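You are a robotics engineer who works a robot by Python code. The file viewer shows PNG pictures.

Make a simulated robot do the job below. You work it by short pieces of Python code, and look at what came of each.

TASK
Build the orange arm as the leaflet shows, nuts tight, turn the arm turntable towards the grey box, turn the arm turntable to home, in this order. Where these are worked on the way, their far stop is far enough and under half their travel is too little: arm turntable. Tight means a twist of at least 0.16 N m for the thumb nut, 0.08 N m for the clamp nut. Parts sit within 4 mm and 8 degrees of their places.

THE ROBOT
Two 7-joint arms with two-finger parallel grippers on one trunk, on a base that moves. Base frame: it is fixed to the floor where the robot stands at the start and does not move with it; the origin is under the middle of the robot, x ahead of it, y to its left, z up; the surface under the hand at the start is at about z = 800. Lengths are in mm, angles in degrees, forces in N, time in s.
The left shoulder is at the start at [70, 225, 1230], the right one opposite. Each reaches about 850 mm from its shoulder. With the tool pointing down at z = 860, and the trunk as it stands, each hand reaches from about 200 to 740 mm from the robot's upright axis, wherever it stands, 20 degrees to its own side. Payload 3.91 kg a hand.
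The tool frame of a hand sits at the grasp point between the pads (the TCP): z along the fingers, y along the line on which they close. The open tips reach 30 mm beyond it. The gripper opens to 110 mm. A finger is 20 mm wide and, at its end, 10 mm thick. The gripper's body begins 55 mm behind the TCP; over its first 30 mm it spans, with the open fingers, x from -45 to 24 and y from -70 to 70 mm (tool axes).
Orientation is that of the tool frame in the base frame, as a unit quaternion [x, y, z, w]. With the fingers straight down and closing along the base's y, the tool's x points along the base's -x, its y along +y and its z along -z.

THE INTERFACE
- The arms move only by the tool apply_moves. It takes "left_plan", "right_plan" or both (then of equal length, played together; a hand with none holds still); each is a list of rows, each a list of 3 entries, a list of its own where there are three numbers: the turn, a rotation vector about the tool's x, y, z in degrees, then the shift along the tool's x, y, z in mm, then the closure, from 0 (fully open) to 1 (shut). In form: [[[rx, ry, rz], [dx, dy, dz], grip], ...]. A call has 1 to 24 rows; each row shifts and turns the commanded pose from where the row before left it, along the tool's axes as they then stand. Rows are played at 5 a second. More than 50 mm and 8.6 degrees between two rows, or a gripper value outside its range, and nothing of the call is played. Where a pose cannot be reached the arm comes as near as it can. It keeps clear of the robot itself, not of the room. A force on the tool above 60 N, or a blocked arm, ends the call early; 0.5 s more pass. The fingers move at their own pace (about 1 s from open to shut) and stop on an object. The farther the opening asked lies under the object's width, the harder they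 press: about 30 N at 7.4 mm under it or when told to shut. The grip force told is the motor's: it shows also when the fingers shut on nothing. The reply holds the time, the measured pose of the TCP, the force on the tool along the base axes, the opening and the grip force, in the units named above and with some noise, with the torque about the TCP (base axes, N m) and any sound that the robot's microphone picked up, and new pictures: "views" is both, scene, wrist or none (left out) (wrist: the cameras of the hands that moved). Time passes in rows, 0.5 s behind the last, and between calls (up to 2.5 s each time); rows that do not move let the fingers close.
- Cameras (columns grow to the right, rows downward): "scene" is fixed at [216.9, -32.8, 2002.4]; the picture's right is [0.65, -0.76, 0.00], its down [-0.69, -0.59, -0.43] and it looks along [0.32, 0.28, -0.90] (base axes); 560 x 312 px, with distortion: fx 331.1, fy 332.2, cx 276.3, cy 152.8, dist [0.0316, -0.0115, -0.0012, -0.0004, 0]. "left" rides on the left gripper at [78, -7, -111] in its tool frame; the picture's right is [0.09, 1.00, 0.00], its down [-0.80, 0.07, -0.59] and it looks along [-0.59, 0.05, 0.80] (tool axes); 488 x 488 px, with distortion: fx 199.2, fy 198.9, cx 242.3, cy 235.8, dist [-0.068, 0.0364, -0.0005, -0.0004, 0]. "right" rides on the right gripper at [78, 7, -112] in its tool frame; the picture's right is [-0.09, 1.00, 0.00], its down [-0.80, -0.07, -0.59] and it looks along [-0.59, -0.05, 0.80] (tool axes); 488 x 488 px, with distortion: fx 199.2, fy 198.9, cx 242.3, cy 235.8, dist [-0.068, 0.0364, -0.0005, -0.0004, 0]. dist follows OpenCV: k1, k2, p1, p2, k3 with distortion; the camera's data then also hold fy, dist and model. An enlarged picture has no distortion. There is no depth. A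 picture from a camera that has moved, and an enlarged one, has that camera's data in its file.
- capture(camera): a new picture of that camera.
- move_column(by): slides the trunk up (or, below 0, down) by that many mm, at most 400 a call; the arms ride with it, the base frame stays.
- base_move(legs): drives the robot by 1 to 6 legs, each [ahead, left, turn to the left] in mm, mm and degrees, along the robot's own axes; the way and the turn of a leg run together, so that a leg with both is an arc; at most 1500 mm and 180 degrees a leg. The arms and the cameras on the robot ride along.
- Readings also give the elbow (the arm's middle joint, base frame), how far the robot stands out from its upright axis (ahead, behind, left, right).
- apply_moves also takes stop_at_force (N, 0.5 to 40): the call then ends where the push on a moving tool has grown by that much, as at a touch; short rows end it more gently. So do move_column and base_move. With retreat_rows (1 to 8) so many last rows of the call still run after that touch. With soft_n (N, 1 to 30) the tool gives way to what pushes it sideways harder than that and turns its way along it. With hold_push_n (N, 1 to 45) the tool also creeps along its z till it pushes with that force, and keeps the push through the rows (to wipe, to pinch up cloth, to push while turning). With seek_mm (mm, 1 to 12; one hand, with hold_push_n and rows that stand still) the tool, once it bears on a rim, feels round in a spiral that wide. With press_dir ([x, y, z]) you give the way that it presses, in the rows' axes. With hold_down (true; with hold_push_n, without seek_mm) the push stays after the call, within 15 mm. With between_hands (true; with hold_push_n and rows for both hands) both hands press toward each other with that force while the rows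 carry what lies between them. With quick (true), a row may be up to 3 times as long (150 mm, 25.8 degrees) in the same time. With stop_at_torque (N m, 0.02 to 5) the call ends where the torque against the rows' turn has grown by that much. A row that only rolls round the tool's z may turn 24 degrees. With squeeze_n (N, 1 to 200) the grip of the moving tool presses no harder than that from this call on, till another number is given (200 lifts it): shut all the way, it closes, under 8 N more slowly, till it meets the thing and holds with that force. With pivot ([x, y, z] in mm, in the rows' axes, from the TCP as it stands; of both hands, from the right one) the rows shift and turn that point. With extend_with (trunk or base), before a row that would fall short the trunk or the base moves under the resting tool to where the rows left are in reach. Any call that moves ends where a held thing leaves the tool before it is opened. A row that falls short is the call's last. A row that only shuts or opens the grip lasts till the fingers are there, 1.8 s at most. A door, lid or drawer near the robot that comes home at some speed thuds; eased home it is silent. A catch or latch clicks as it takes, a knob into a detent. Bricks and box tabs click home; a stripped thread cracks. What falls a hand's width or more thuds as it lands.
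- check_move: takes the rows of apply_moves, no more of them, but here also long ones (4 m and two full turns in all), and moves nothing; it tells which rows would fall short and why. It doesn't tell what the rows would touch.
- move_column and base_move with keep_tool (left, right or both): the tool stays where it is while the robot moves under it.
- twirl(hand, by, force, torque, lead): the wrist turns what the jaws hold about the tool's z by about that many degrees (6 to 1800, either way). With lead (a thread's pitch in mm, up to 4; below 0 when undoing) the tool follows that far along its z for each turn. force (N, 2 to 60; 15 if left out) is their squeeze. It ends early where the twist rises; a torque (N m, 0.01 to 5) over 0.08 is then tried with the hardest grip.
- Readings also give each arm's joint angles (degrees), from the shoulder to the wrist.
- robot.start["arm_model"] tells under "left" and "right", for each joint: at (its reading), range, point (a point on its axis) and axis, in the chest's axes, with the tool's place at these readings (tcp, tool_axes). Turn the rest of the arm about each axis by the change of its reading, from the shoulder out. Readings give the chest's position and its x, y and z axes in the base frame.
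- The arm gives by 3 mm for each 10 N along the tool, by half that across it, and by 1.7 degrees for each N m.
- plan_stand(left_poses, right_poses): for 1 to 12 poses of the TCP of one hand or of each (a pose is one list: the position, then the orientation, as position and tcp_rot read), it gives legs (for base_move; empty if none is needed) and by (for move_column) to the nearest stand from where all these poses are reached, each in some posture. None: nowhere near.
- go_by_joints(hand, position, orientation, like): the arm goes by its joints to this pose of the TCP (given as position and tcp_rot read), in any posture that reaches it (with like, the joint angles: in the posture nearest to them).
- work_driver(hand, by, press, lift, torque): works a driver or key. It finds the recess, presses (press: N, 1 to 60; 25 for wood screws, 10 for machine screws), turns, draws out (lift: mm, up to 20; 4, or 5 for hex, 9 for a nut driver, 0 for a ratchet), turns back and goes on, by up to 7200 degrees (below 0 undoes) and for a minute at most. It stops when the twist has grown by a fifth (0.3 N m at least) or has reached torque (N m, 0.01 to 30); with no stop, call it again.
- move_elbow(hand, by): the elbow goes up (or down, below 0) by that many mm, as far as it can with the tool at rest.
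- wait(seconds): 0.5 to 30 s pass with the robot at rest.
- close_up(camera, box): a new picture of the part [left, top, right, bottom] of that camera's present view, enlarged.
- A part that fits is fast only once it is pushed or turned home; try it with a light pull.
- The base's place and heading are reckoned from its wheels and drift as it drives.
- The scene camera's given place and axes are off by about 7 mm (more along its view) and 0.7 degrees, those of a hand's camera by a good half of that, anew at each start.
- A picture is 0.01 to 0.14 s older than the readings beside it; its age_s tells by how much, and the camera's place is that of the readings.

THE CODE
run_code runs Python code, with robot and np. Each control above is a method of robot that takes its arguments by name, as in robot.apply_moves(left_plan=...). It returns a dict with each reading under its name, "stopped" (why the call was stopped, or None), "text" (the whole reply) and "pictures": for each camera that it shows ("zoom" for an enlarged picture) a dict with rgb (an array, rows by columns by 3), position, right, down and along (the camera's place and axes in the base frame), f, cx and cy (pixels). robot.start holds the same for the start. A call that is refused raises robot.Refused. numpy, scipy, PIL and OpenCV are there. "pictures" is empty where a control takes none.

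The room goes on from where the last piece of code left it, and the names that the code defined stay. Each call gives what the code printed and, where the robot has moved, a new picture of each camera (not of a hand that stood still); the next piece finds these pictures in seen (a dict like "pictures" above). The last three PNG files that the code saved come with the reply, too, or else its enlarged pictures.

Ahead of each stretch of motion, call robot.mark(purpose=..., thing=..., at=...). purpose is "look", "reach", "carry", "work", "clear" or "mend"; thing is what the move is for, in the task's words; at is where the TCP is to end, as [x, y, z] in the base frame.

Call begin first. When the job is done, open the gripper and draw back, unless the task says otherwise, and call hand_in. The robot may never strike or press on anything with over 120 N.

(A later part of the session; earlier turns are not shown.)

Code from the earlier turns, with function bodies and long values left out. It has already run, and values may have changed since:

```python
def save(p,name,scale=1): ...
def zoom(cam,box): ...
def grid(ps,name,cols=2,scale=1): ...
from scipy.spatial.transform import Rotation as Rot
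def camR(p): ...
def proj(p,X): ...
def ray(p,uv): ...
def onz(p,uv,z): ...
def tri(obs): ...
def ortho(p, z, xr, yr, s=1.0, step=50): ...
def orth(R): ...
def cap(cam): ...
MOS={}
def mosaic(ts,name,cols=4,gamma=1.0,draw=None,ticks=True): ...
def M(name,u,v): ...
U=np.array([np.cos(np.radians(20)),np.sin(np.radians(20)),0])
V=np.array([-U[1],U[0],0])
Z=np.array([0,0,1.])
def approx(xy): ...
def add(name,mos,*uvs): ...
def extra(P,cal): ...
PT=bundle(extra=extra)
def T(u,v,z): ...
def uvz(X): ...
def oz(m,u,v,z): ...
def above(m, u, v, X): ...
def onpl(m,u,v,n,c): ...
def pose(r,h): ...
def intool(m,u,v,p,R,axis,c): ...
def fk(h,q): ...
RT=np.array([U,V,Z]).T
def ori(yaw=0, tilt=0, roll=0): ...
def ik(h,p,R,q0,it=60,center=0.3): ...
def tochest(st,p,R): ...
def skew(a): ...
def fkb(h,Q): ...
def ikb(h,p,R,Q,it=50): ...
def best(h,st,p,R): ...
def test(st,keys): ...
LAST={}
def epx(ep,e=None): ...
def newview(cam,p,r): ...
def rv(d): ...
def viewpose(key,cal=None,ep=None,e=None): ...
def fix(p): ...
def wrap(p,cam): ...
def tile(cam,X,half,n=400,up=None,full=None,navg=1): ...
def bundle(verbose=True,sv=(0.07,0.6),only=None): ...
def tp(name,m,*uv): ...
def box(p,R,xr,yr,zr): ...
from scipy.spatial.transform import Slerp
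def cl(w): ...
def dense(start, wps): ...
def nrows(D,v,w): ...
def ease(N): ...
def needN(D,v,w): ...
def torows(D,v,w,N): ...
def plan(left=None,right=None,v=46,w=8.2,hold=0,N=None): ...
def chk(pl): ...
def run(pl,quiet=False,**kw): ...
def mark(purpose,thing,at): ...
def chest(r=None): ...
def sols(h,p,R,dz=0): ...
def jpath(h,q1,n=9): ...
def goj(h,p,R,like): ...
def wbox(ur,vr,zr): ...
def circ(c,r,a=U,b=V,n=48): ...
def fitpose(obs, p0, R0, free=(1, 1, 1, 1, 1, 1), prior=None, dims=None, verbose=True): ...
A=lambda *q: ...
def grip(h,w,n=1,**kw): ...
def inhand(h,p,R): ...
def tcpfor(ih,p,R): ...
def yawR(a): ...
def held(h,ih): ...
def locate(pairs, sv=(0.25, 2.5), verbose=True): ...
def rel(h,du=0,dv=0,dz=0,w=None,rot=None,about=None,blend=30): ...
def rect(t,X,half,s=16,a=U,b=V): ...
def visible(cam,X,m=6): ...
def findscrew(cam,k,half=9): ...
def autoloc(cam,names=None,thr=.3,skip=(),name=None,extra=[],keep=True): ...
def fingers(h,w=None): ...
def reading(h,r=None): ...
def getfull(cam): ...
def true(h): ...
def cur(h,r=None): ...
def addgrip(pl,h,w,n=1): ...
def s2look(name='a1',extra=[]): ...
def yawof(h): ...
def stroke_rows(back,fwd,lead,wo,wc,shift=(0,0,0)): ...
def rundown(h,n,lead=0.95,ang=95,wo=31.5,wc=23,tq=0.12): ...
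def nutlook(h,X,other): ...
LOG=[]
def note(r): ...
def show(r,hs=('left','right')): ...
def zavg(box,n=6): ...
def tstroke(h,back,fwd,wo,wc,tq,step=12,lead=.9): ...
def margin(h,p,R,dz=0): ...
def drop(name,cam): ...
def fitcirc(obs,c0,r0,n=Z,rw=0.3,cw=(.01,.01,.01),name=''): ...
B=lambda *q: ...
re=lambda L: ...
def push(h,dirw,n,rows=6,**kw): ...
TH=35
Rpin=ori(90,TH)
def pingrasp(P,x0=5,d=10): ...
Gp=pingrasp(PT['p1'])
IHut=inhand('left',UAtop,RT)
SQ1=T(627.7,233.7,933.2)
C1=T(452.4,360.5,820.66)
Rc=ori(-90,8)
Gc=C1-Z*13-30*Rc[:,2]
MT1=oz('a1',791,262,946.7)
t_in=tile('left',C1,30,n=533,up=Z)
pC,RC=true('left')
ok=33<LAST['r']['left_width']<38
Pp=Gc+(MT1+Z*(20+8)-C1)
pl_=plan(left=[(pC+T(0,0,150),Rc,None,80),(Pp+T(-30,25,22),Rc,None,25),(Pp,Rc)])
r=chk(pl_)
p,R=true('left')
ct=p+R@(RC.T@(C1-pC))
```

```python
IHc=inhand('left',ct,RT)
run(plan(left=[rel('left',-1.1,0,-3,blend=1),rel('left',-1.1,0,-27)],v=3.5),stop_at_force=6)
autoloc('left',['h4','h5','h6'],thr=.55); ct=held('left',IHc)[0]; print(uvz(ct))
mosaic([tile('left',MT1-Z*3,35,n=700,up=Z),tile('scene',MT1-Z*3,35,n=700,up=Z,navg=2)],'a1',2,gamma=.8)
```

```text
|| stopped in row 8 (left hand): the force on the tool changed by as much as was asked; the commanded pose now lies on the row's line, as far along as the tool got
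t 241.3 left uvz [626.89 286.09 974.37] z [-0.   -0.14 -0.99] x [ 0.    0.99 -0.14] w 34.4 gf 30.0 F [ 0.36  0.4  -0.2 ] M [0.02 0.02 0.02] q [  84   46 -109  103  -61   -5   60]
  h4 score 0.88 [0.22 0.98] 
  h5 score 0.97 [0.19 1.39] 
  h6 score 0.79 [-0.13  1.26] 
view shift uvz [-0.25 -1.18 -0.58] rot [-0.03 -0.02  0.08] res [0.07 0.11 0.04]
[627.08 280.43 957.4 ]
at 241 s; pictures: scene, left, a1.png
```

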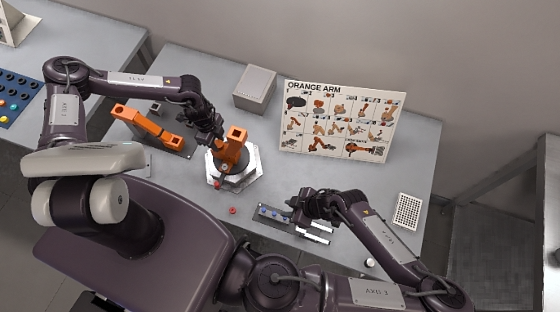

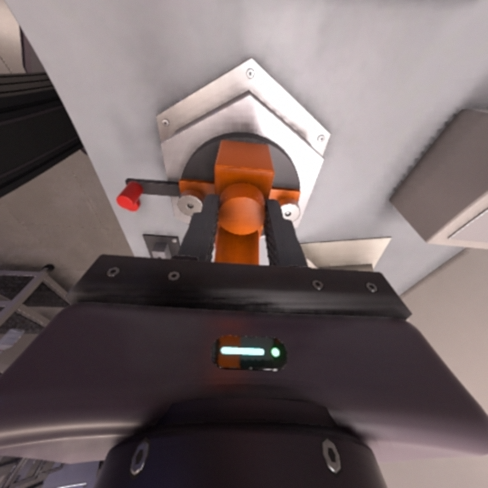

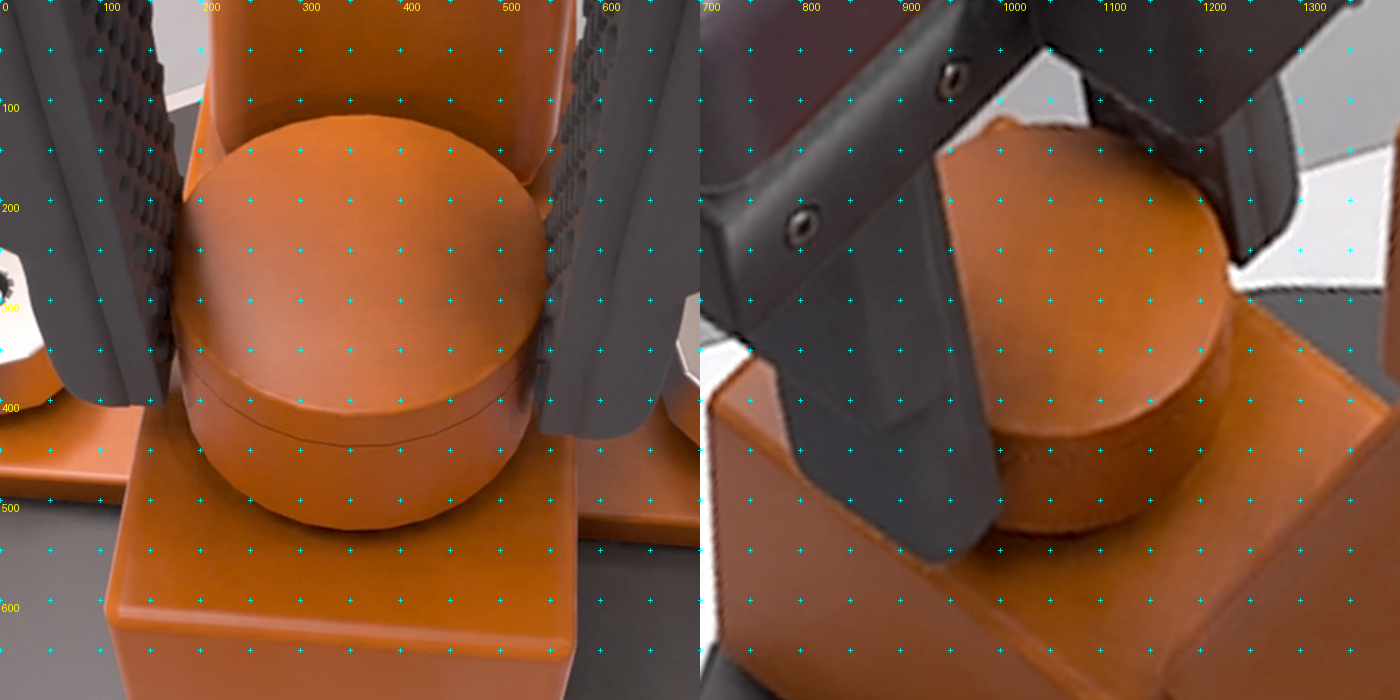

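```python
mark('work','cap',true('left')[0]-Z*4)
r=push('left',-Z,20,rows=9)
autoloc('left',['h4','h5','h6'],thr=.55); ct=held('left',IHc)[0]; print(uvz(ct))
mosaic([tile('left',MT1-Z*3,35,n=700,up=Z),tile('scene',MT1-Z*3,35,n=700,up=Z,navg=2)],'a1',2,gamma=.8,draw=[circ(ct,18),circ(np.r_[ct[:2],933.3],18)])
```

```text
|| heard: snap
t 243.3 left uvz [627.44 285.57 969.07] z [ 0.   -0.14 -0.99] x [-0.    0.99 -0.14] w 34.4 gf 28.9 F [-2.35  1.75 16.19] M [0.15 0.05 0.  ] q [  83   46 -109  101  -60   -6   59]
  h4 score 0.87 [0.74 0.12] 
  h5 score 0.96 [0.67 0.43] 
  h6 score 0.78 [0.38 0.12] 
view shift uvz [-0.74 -0.38 -0.56] rot [ 0.01 -0.03  0.02] res [0.07 0.13 0.07]
[627.13 280.76 952.07]
at 243 s; pictures: scene, left, a1.png
```

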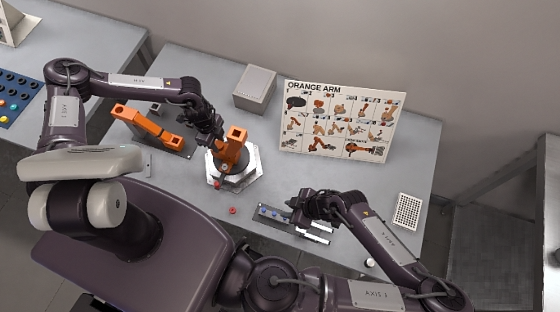

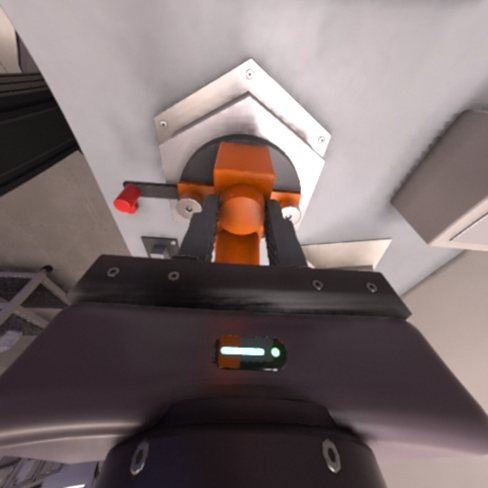

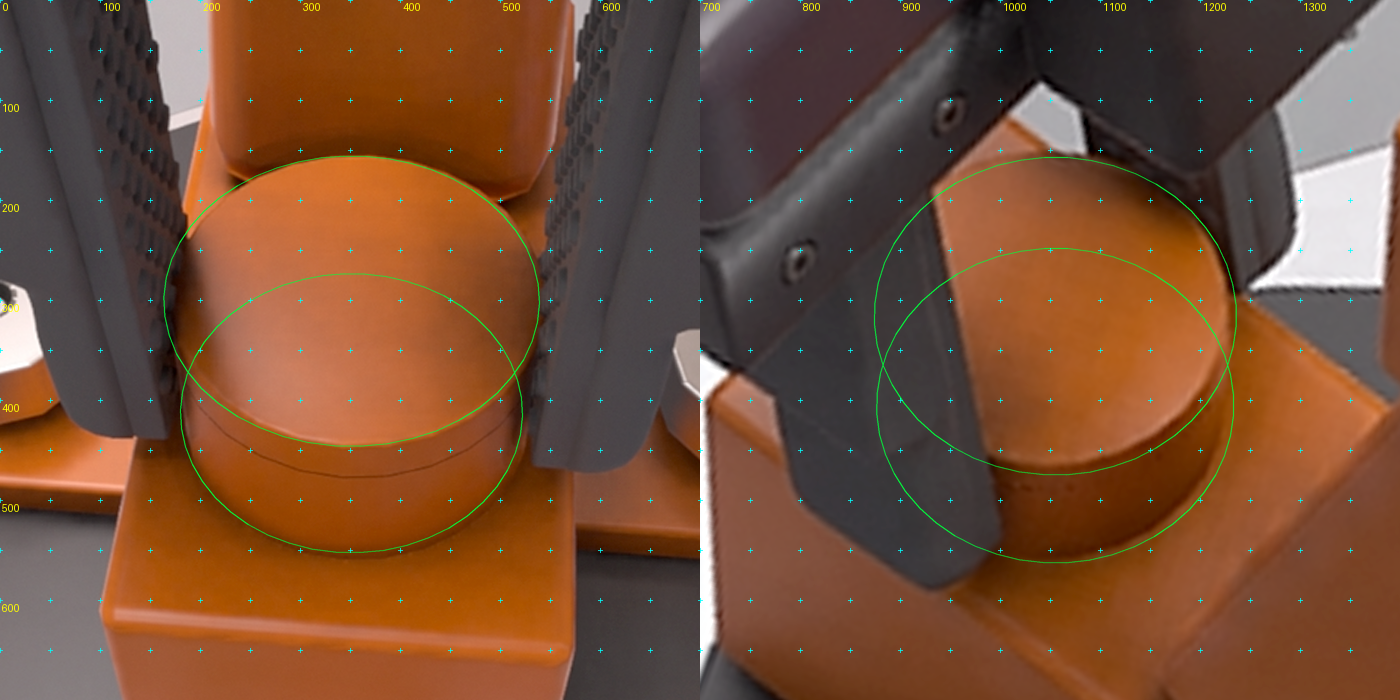

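```python
p,R=true('left'); mark('clear','cap',T(555,440,1040))
grip('left',50,quiet=True)
autoloc('right',['h1','h2','h3','rs1'],thr=.55)
Lw=[(p-R[:,2]*60,R,54,30),(T(555,440,1040),ori(-90,25),76)]
Rw=[(Gp-Rpin[:,2]*32,Rpin,30)]
pl_=plan(left=Lw,right=Rw,v=32); r=chk(pl_)
if 'would fall short' not in r['text']:
    mark('reach','pin',Gp); run(pl_)
autoloc('right',['h1','h2','h3','rs1'],thr=.55); autoloc('left',thr=.6)
PH1=T(604.6,233.3,920.4); p2=(PT['p1']+PT['p3'])/2
mosaic([tile('right',PT['p1']-Z*15,30,n=533,up=Z),tile('right',p2,20,n=533,up=Z),tile('left',PH1,45,n=533,up=Z)],'a1',3,gamma=.8,draw=[circ(PT['p1'],8),circ(p2,8),circ(PH1,3.8,V,Z)])
```

```text
h1 score 0.80 [-0.25 -2.23] 
  h2 score 0.65 [-0.74 -1.89] 
  h3 score 0.76 [-1.41 -2.78] 
  rs1 score 0.72 [-0.23 -1.5 ] 
view shift uvz [0.12 0.08 0.47] rot [ 0.1  -0.05  0.06] res [0.02 0.09 0.06 0.02]
9 rows: every row is in reach
t 248.3 left uvz [ 553.85  439.05 1031.46] z [-0.   -0.42 -0.91] x [ 0.01  0.91 -0.42] w 76.2 gf 0.1 F [-0.8  -0.45  0.2 ] M [-0.03  0.    0.01] q [  84   89 -105  116  -59   13   30]
t 248.3 right uvz [483.13  26.17 909.93] z [-0.    0.57 -0.82] x [-0.   -0.82 -0.57] w 30.9 gf 0.1 F [-0.03  0.22  0.3 ] M [ 0.01 -0.   -0.03] q [  64   56 -112  111  -30   -1   37]
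  h1 score 0.24 [-6.19  3.97] no
  h2 score 0.59 [-0.9  -2.02] 
  h3 score 0.69 [-1.3  -2.46] 
  rs1 score 0.68 [-0.34 -1.67] 
view shift uvz [0.38 0.72 0.58] rot [0.03 0.   0.06] res [0.03 0.03 0.01]
  h1 score 0.74 [-0.06  0.41] 
  h2 score 0.13 [-3.44 -2.86] no
  h3 score 0.12 [4.98 6.23] no
  h4 score 0.72 [ 0.72 -0.16] 
  h5 score 0.62 [0.42 0.37] 
  h6 score 0.85 [-0.03 -0.02] 
  rs1 score 0.65 [-0.17  0.97] 
  rs2 score 0.81 [0.26 0.5 ] 
view shift uvz [ 0.16 -0.15 -1.74] rot [-0.18  0.06  0.03] res [0.03 0.09 0.16 0.22 0.1  0.09]
at 248 s; pictures: scene, right, left, a1.png
```

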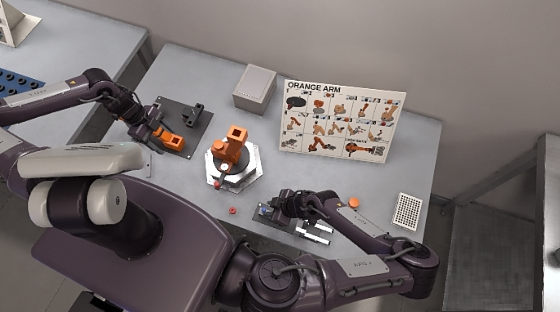

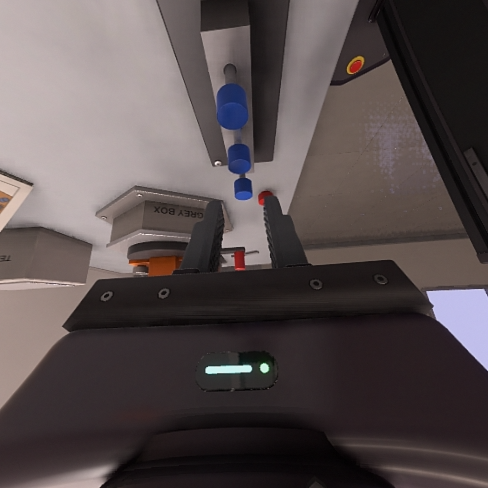

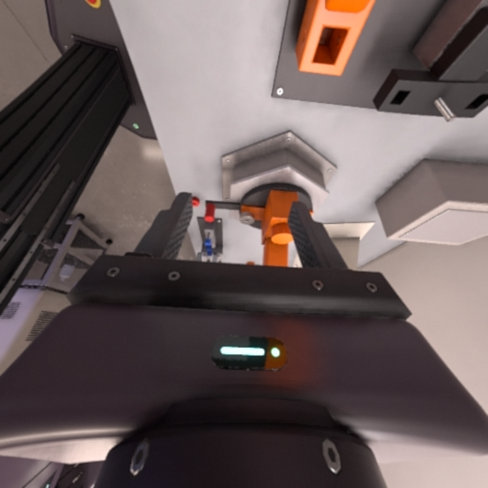

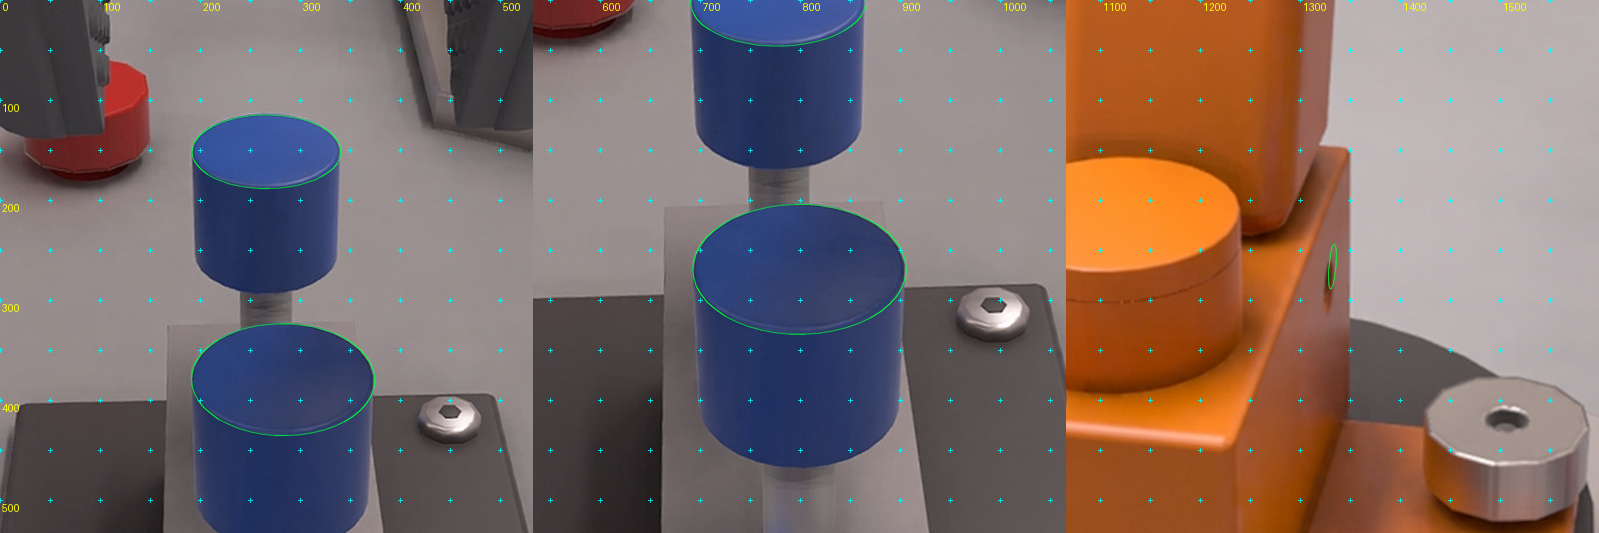

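```python
for t in LOG[-3:]: print([l for l in t.split('\n') if l.startswith(('left_position','left_contact'))])
holeL=A(1330,282)
run(addgrip(plan(right=[(Gp,Rpin,24)],v=12),'right',0))
autoloc('right',['h1','h2','h3','rs1'],thr=.55); p,R=true('right'); print(uvz(p),uvz(Gp))
t1=tile('right',PT['p1']-Z*15,30,n=533,up=Z); pP,RP=p,R
r=run(plan(right=[rel('right',0,0,32)],v=5),stop_at_force=10)
autoloc('right',['h1','h2','h3','rs1'],thr=.55); p,R=true('right'); IHp=(RP.T@(PT['p1']-pP),RP.T@RT); top=held('right',IHp)[0]
mosaic([t1,tile('right',top-Z*28,38,n=533,up=Z),tile('left',top-Z*28,38,n=533,up=Z)],'a1',3,gamma=.8,draw=[circ(top,8),circ(top-Z*14,8),circ(top-Z*55,3)])
```

```text
['left_position: [493.9, 483.6, 969.2]', 'left_contact_force: [-4.2, 2.3, 20.7]']
['left_position: [493.6, 485.5, 970.6]', 'left_contact_force: [0.5, 0.7, -0.1]']
['left_position: [372.5, 602.9, 1031.6]', 'left_contact_force: [-0.6, -0.7, 0.2]']
t 250.7 right uvz [481.63  45.85 885.43] z [-0.    0.57 -0.82] x [-0.   -0.82 -0.57] w 14.7 gf 29.9 F [-0.85 -1.18  4.7 ] M [0.   0.01 0.  ] q [  62   51 -113  107  -26   -2   37]
  h1 score 0.43 [-0.52  1.81] no
  h2 score 0.60 [0.3  1.23] 
  h3 score 0.66 [0.81 1.34] 
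  rs1 score 0.72 [-0.27  1.03] 
view shift uvz [ 0.53 -0.31 -0.49] rot [-0.02 -0.01  0.04] res [0.04 0.03 0.01]
[482.07  45.53 884.9 ] [482.88  44.4  884.47]
t 252.9 right uvz [481.91  43.95 915.33] z [-0.    0.57 -0.82] x [-0.   -0.82 -0.57] w 14.7 gf 30.6 F [-0.17 -0.47  0.7 ] M [-0.01 -0.03  0.03] q [  64   54 -111  112  -30   -3   40]
  h1 score 0.73 [-0.03 -0.85] 
  h2 score 0.62 [ 0.26 -0.43] 
  h3 score 0.70 [ 0.53 -0.21] 
  rs1 score 0.79 [ 0.03 -0.8 ] 
view shift uvz [ 0.15  0.77 -0.16] rot [ 0.04  0.09 -0.02] res [0.03 0.04 0.01 0.01]
at 253 s; pictures: scene, right, a1.png
```

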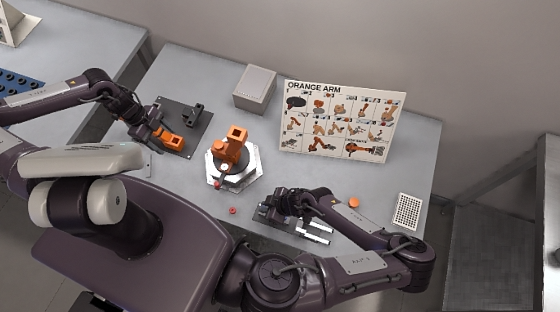

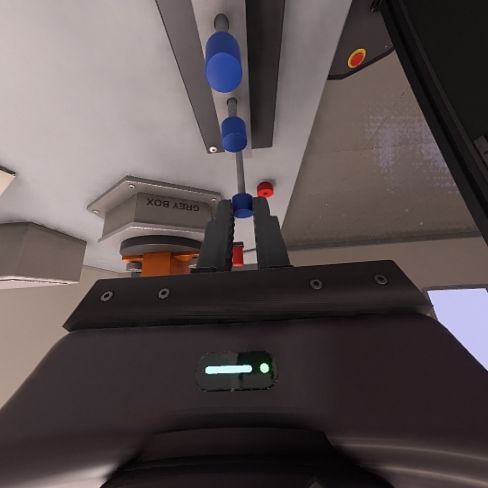

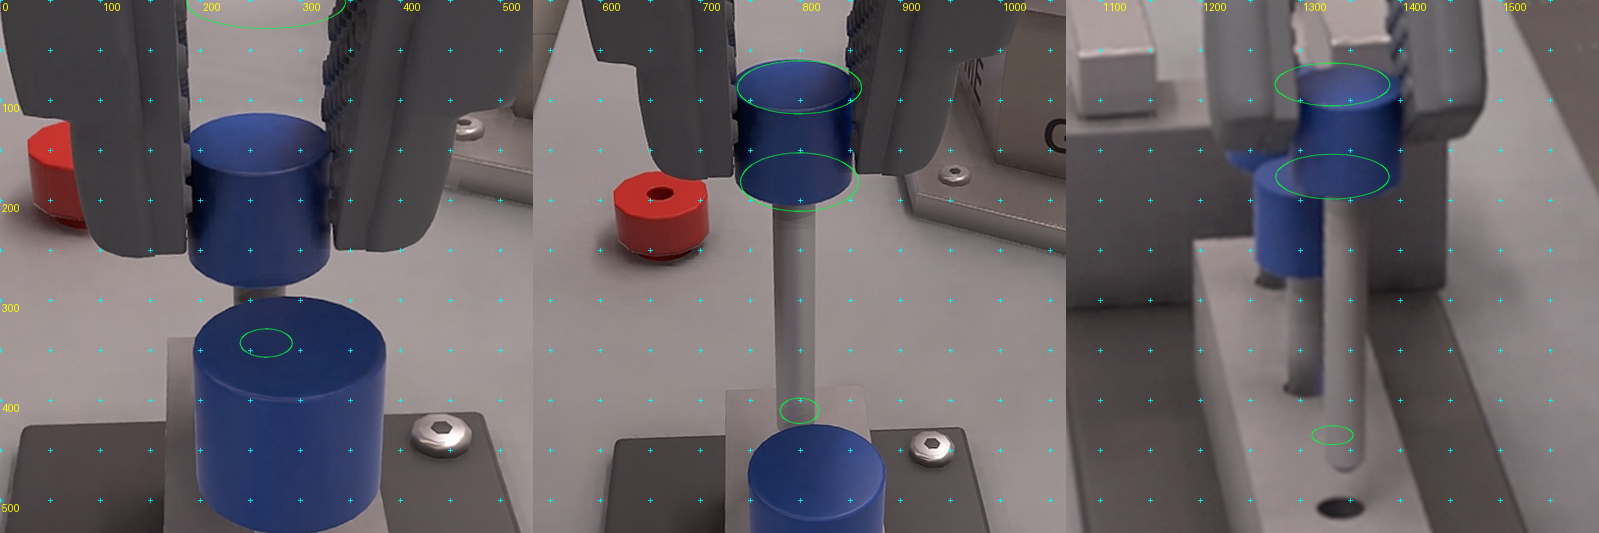

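```python
autoloc('left',['h1','h4','h5','h6','rs1','rs2'],thr=.6)
A1=lambda *q:M('a1',*q)
print('tip',uvz(above('a1',1345,466,top)))
o,d=ray(fix(holeL[0]),holeL[1]); print('hole',uvz(o+d*(233.5-o@V)/(d@V)))
topm=oz('a1',794,85,top[2]); print(uvz(topm),uvz(top)); IHp=inhand('right',topm,RT); print(IHp[0])
Rins=ori(180,-90+TH); PH1=T(604.6,233.5,918)
Pp=PH1-U*68-Rins@IHp[0]; print(uvz(Pp),uvz(Rins@IHp[1][:,2]*100))
p,R=true('right'); mid=Slerp([0,1],Rot.from_matrix([R,Rins]))
wps=[(p+T(0,5,35),mid(.15).as_matrix(),None,25),(T(490,150,985),mid(.65).as_matrix(),None,50),(Pp+T(-14,-12,22),Rins,None,15),(Pp,Rins)]
pl_=plan(right=wps); r=chk(pl_); chk(plan(right=wps+[(Pp+U*55,Rins)]))
```

```text
h1 score 0.76 [-0.91  0.78] 
  h4 score 0.72 [-0.27  0.34] 
  h5 score 0.64 [-0.48  0.78] 
  h6 score 0.86 [-0.79  0.27] 
  rs1 score 0.68 [-1.05  1.34] 
  rs2 score 0.70 [-0.46  0.78] 
view shift uvz [ 0.43 -0.37 -1.63] rot [-0.19 -0.01  0.06] res [0.02 0.08 0.19 0.26 0.1  0.05]
tip [482.81  56.7  837.79]
hole [604.91 233.5  917.39]
[482.17  56.92 897.35] [482.81  56.7  897.35]
[ 0.23 -0.19 21.65]
[518.73 233.31 930.23] [-100.     -0.31    0.33]
17 rows: right hand would fall short: row 13, 14, 15, 16 (row 13: the arm would meet the robot's body; short by 13.0 mm and 7.0 degrees; another posture of the arm reaches the last pose; with extend_with the robot looks for a place from which the rows are in reach)
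18 rows: right hand would fall short: row 13, 14, 15 (row 13: the arm would meet the robot's body; short by 15.0 mm and 8.0 degrees; another posture of the arm reaches the last pose; with extend_with the robot looks for a place from which the rows are in reach)
at 253 s; pictures: scene, 843_zoom.png, 844_zoom.png, 845_zoom.png
```

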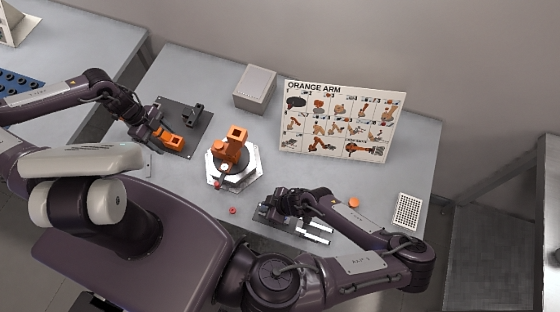

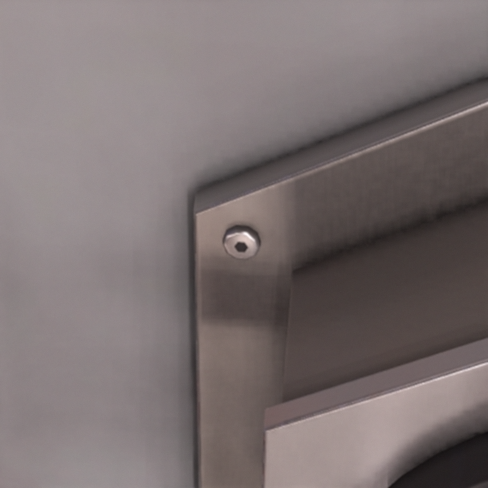

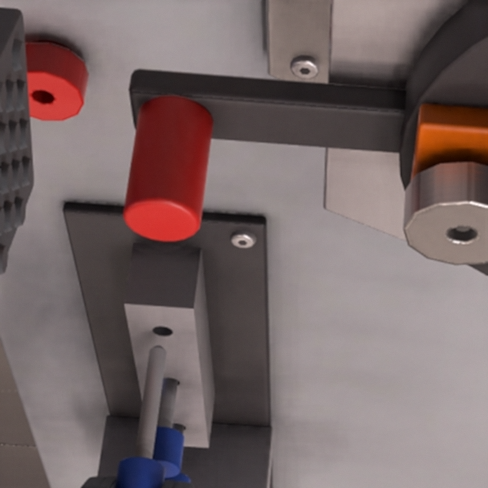

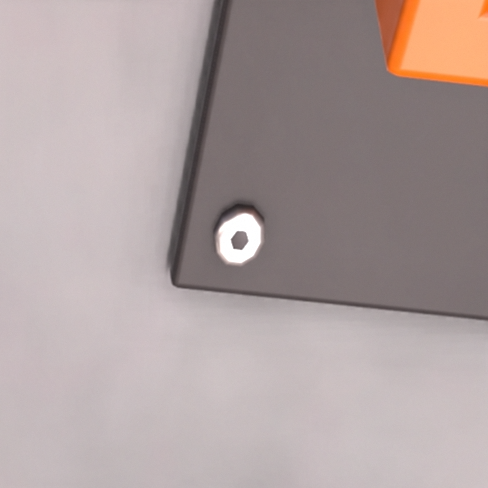

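```python
def pinpose(H,gap): return H-U*(59.6+gap)-Rins@IHp[0]
PH1=T(604.6,233.5,917.5); Pp=pinpose(PH1,5)
c1=[(p+T(3,5,35),mid(.1).as_matrix(),None,25),(T(520,150,975),mid(.55).as_matrix(),None,50),(Pp+T(2,-14,16),mid(.9).as_matrix(),None,10),(Pp,Rins)]
pl_=plan(right=c1); chk(pl_)
for nm,H in (('pin2',T(604,194,1073.5)),('pin3',T(604,28,990))):
    P_=pinpose(H,6); print(nm,uvz(P_))
    chk(plan(right=[(p+T(3,5,35),mid(.1).as_matrix(),None,25),(P_+T(0,-40,0),mid(.75).as_matrix(),None,30),(P_,Rins)]))
```

```text
17 rows: right hand would fall short: row 14, 15, 16, 17 (row 14: the arm would meet the robot's body; short by 5.0 mm and 3.0 degrees; another posture of the arm reaches the last pose; with extend_with the robot looks for a place from which the rows are in reach)
pin2 [ 520.53  193.81 1085.73]
17 rows: right hand would fall short: row 14, 15, 16, 17 (row 14: the arm would meet the robot's body; short by 10.0 mm and 8.0 degrees; another posture of the arm reaches the last pose; with extend_with the robot looks for a place from which the rows are in reach)
pin3 [ 520.53   27.81 1002.23]
17 rows: every row is in reach
at 253 s; pictures: scene
```

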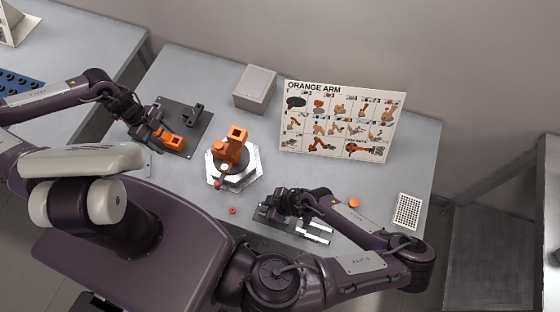

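```python
mark('carry','pin',Pp)
r=note(robot.base_move(legs=[[-55,0,0]])); show(r); print(r['robot x, y, heading'])
autoloc('right',['h1','h2','h3','rs1'],thr=.55)
p,R=true('right'); Pp=pinpose(PH1,9)
wps=[(p+T(15,15,40),mid(.15).as_matrix(),None,30),(T(490,160,985),mid(.68).as_matrix(),None,50),(Pp+T(-10,-10,18),Rins,None,12),(Pp,Rins)]
pl_=plan(right=wps); r=chk(pl_); chk(plan(right=wps+[(Pp+U*55,Rins)]))
```

```text
t 254.4 left uvz [ 495.79  443.46 1031.87] z [-0.   -0.42 -0.91] x [ 0.01  0.91 -0.42] w 76.2 gf 0.0 F [-0.4  -0.81  1.  ] M [ 0.    0.   -0.02] q [  84   89 -105  116  -59   13   31]
t 254.4 right uvz [423.17  50.3  914.34] z [ 0.    0.57 -0.82] x [ 0.   -0.82 -0.57] w 14.7 gf 29.9 F [-0.16 -0.15 -0.5 ] M [-0.03 -0.01 -0.01] q [  64   54 -111  112  -30   -3   40]
[54.7, 189.8, 14.8]
  h1 score 0.62 [-2.48 -4.29] 
  h2 score 0.67 [-4.24 -3.54] 
  h3 score 0.70 [-6.33 -4.87] 
  rs1 score 0.68 [-2.01 -2.62] 
view shift uvz [0.26 0.19 1.97] rot [ 0.04 -0.11 -0.04] res [0.02 0.05 0.02 0.04]
17 rows: every row is in reach
18 rows: every row is in reach
at 254 s; pictures: scene, right, left, 856_zoom.png, 857_zoom.png, 858_zoom.png
```

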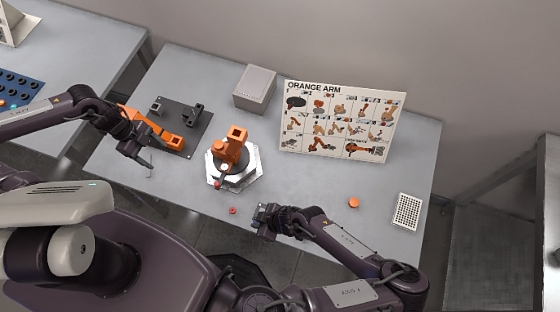

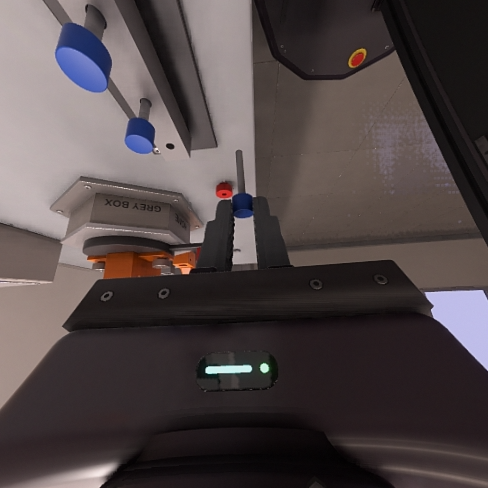

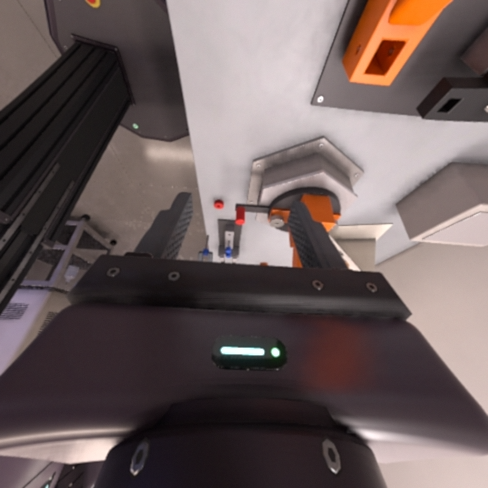

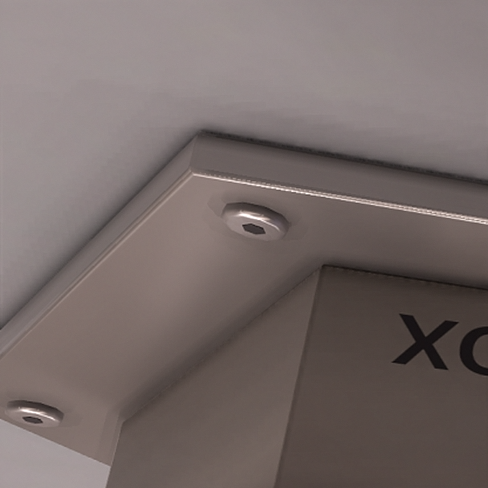

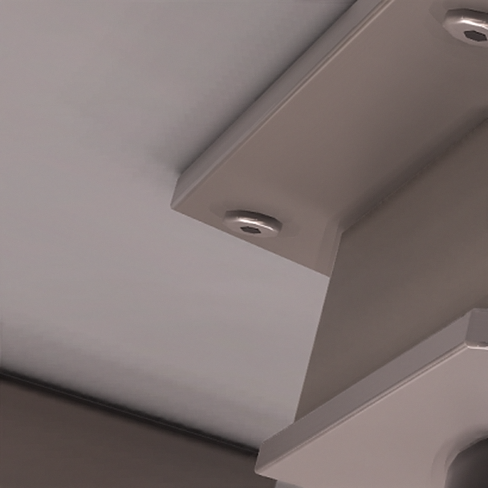

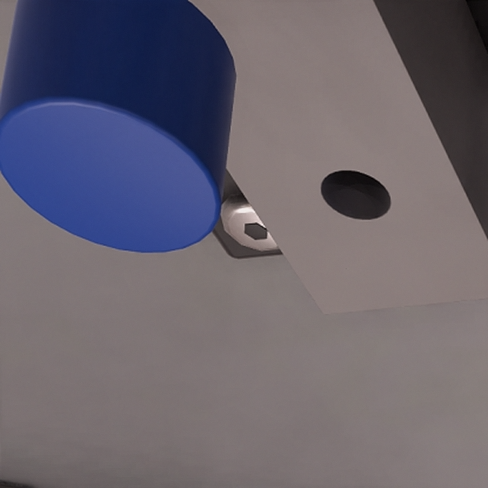

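```python
pl_=plan(right=wps,left=[(T(560,460,1035),ori(-90,25),80)]); r=chk(pl_)
if 'would fall short' not in r['text']: run(pl_)
autoloc('right',thr=.55); autoloc('left',['h1','h4','h5','h6','rs1','rs2'],thr=.6)
def pinlines(top,Rq,L=59.6):
    a=-Rq[:,2]; e1=np.cross(a,Z); e1/=np.linalg.norm(e1); e2=np.cross(a,e1)
    return [circ(top,8,e1,e2),circ(top+a*13.7,8,e1,e2),circ(top+a*(L-1.5),3,e1,e2),top+a*L]
top,Rq=held('right',IHp); print('top',uvz(top),'tip',uvz(top-Rq[:,2]*59.6))
dr=pinlines(top,Rq)+[circ(PH1,3.8,V,Z)]
mosaic([tile('right',PH1-U*28,45,n=533,up=U),tile('left',PH1-U*28,45,n=533,up=Z),tile('scene',PH1-U*28,45,n=533,up=Z),tile('right',PH1-U*4,14,n=533,up=U),tile('left',PH1-U*4,14,n=533,up=Z),tile('scene',PH1-U*4,14,n=533,up=Z)],'a1',3,gamma=.75,draw=dr)
mosaic(MOS['a1'][0],'a2',3,gamma=.75)
```

```text
17 rows: every row is in reach
t 259.1 left uvz [ 563.28  459.25 1033.16] z [-0.   -0.42 -0.91] x [-0.01  0.91 -0.42] w 80.4 gf 0.1 F [-0.24  0.51 -1.3 ] M [0.01 0.03 0.01] q [  85   80 -102  103  -61   17   29]
t 259.1 right uvz [522.16 232.61 928.5 ] z [ 0.81  0.   -0.58] x [0.58 0.   0.81] w 14.4 gf 30.3 F [0.   1.17 0.1 ] M [-0.01 -0.03 -0.01] q [  69  -18 -128   81  -72  -69   18]
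  h2 score 0.80 [ 0.59 -0.2 ] 
  h3 score 0.01 [6.49 2.33] no
  h4 score 0.01 [2.47 3.23] no
  h5 score 0.67 [ 0.39 -0.1 ] 
  rs2 score 0.75 [ 0.49 -0.27] 
view shift uvz [-0.38 -0.22 -0.02] rot [0.07 0.02 0.01] res [0.02 0.08 0.06]
  h1 score 0.83 [0.46 1.92] 
  h4 score 0.71 [0.01 1.33] 
  h5 score 0.65 [0.09 1.3 ] 
  h6 score 0.77 [0.15 1.1 ] 
  rs1 score 0.67 [0.52 3.04] 
  rs2 score 0.86 [0.08 0.94] 
view shift uvz [ 0.14  0.12 -0.6 ] rot [-0.21  0.02 -0.05] res [0.11 0.06 0.14 0.15 0.11 0.01]
top [539.49 232.81 916.08] tip [599.09 233.13 915.38]
at 259 s; pictures: scene, right, left, a1.png, a2.png
```

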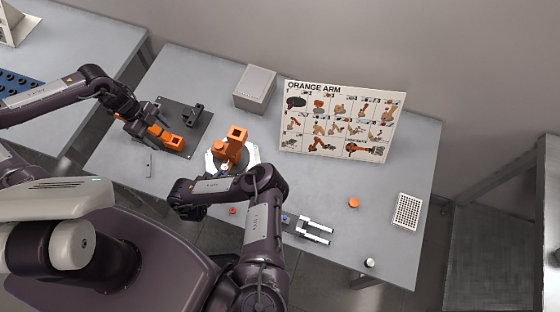

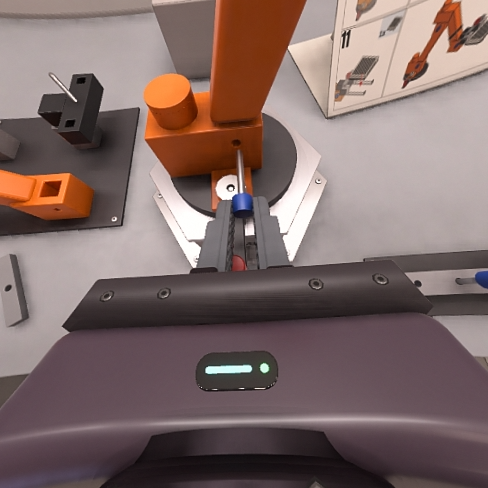

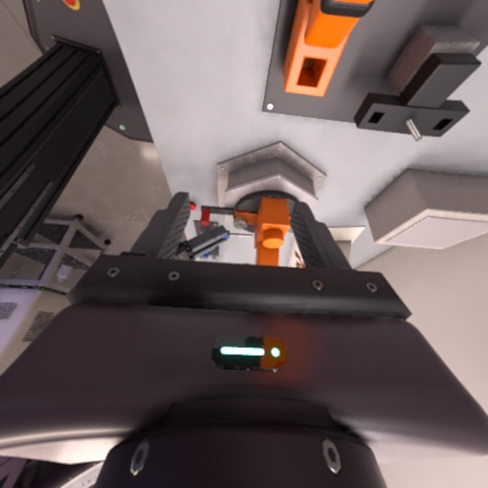

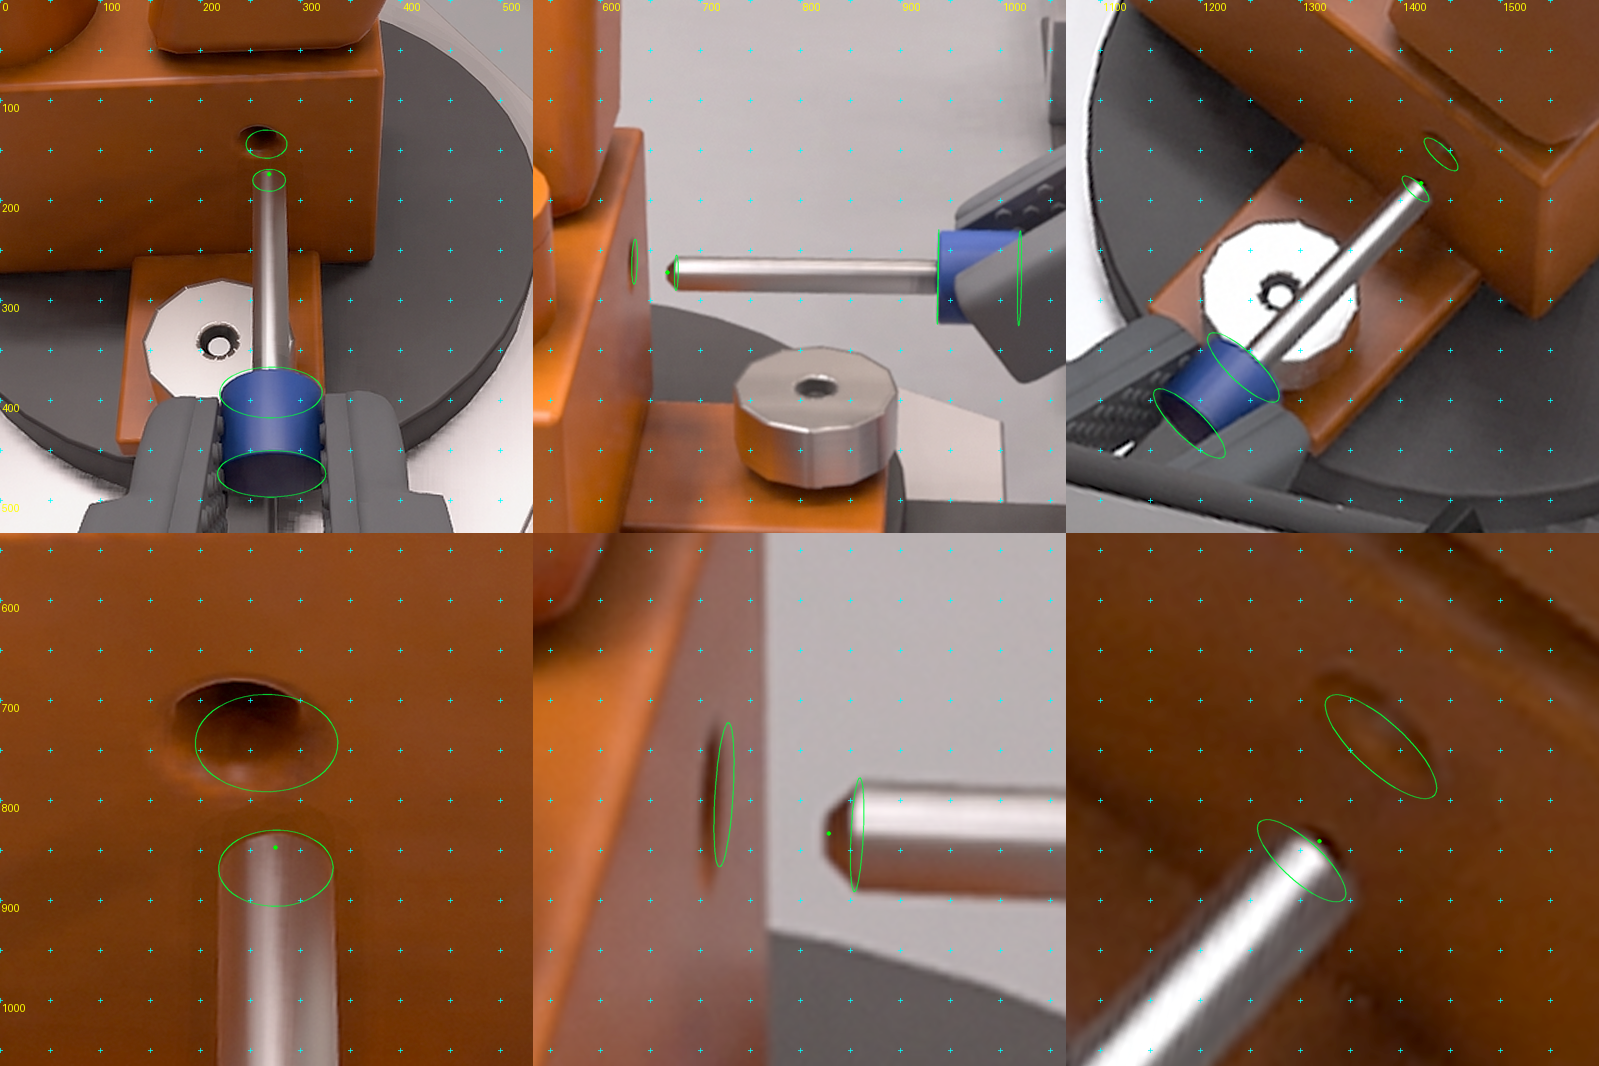

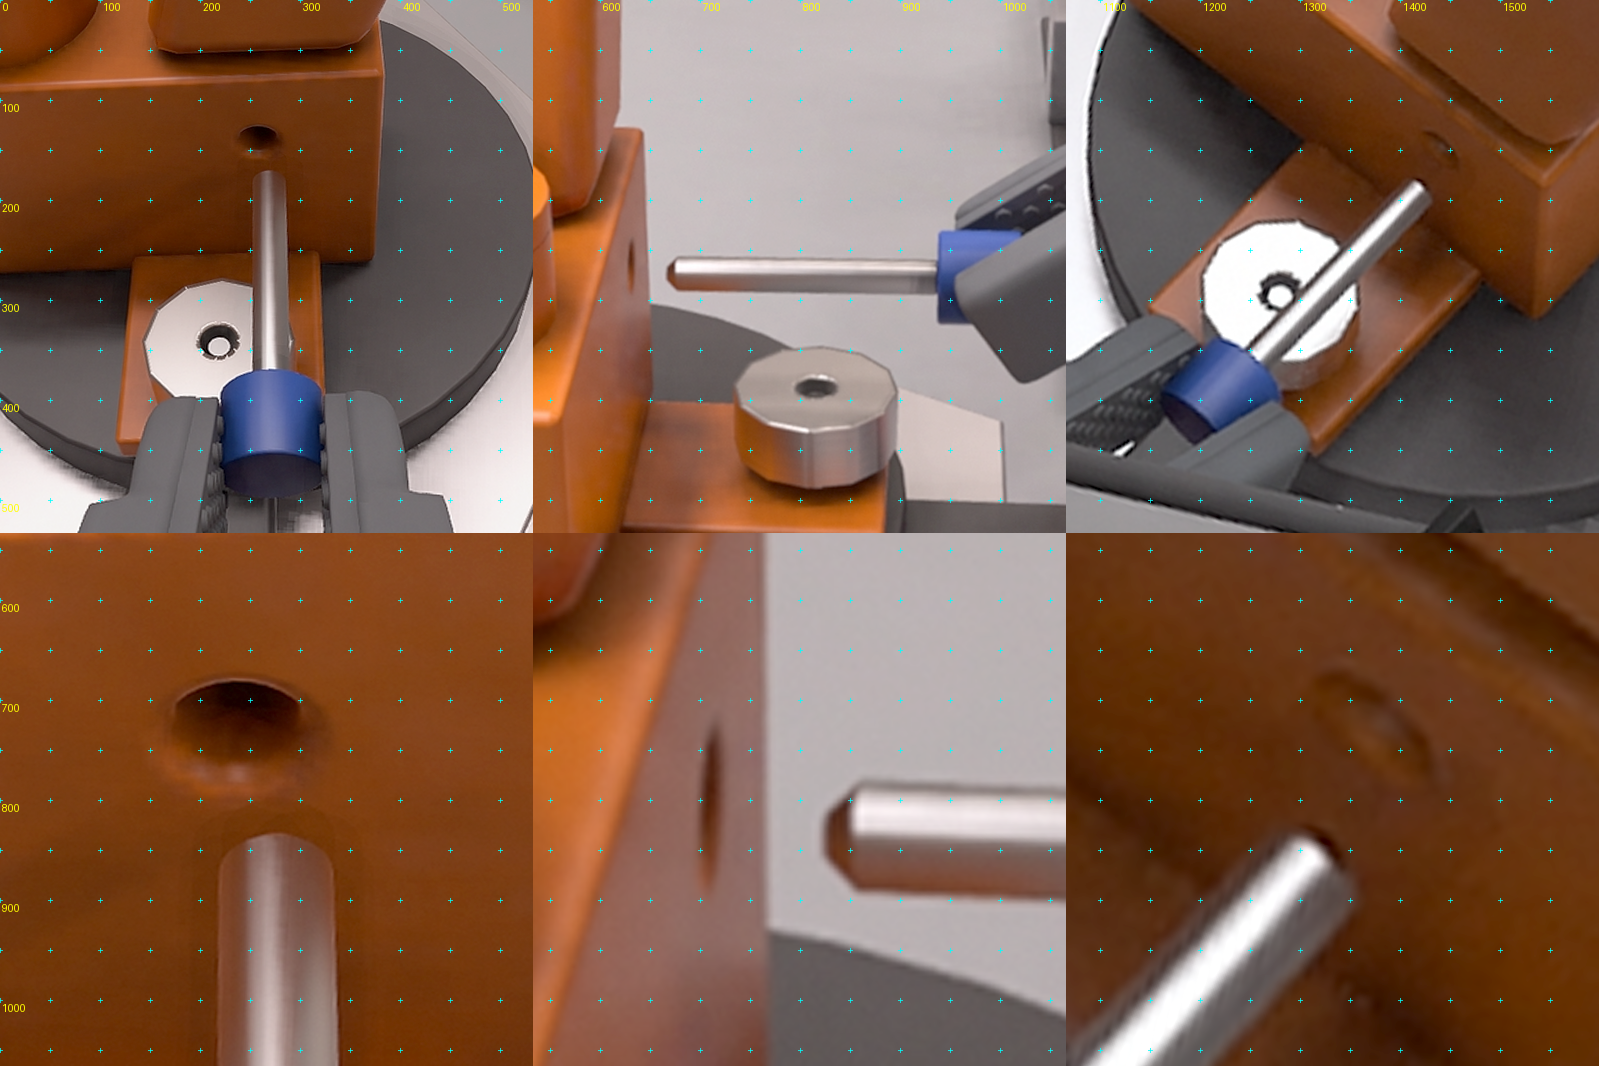

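```python
H=tp('hole','a1',(238,737),(711,805),(1374,728)); tip=tp('tip','a1',(276,849),(827,837),(1322,842)); base=tp('base','a1',(272,392),(938,277))
ax=(tip-base)/np.linalg.norm(tip-base); print(uvz(ax)*100)
def pinfix(H,tip,ax,gap=2):
    rot=np.degrees(uvz(np.cross(ax,U))); d=uvz(H-tip); print('rot',rot,'shift',d)
    return rot,d
rot,d=pinfix(H,tip,ax)
```

```text
hole                   [605.18 234.72 917.44] [0.28, 0.09, 0.27]
tip                    [599.19 233.07 915.1 ] [0.03, 0.03, 0.04]
base                   [553.25 232.69 915.81] [0.16, 0.16]
[99.98  0.84 -1.54]
rot [ 0.   -0.88 -0.48] shift [5.98 1.65 2.34]
at 259 s; pictures: none, as the robot has not moved
```

```python
mark('work','pin',true('right')[0]+U*52)
run(plan(right=[rel('right',2.5,d[1],d[2],rot=rot,about=tip,blend=1),rel('right',56,d[1],d[2],rot=rot,about=tip)],v=4),stop_at_force=8)
def pinlook(H,name='a1'):
    mosaic([tile('right',H-U*15,35,n=533,up=U),tile('left',H-U*15,35,n=533,up=Z),tile('scene',H-U*15,35,n=533,up=Z)],name,3,gamma=.75)
pinlook(H)
```

```text
t 262.7 right uvz [572.37 235.61 929.89] z [ 0.82 -0.01 -0.56] x [ 0.56 -0.    0.82] w 14.4 gf 30.0 F [-4.95 -0.43 -0.3 ] M [0.01 0.07 0.01] q [  68  -11 -123   78  -49  -71  -11]
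at 263 s; pictures: scene, right, a1.png
```

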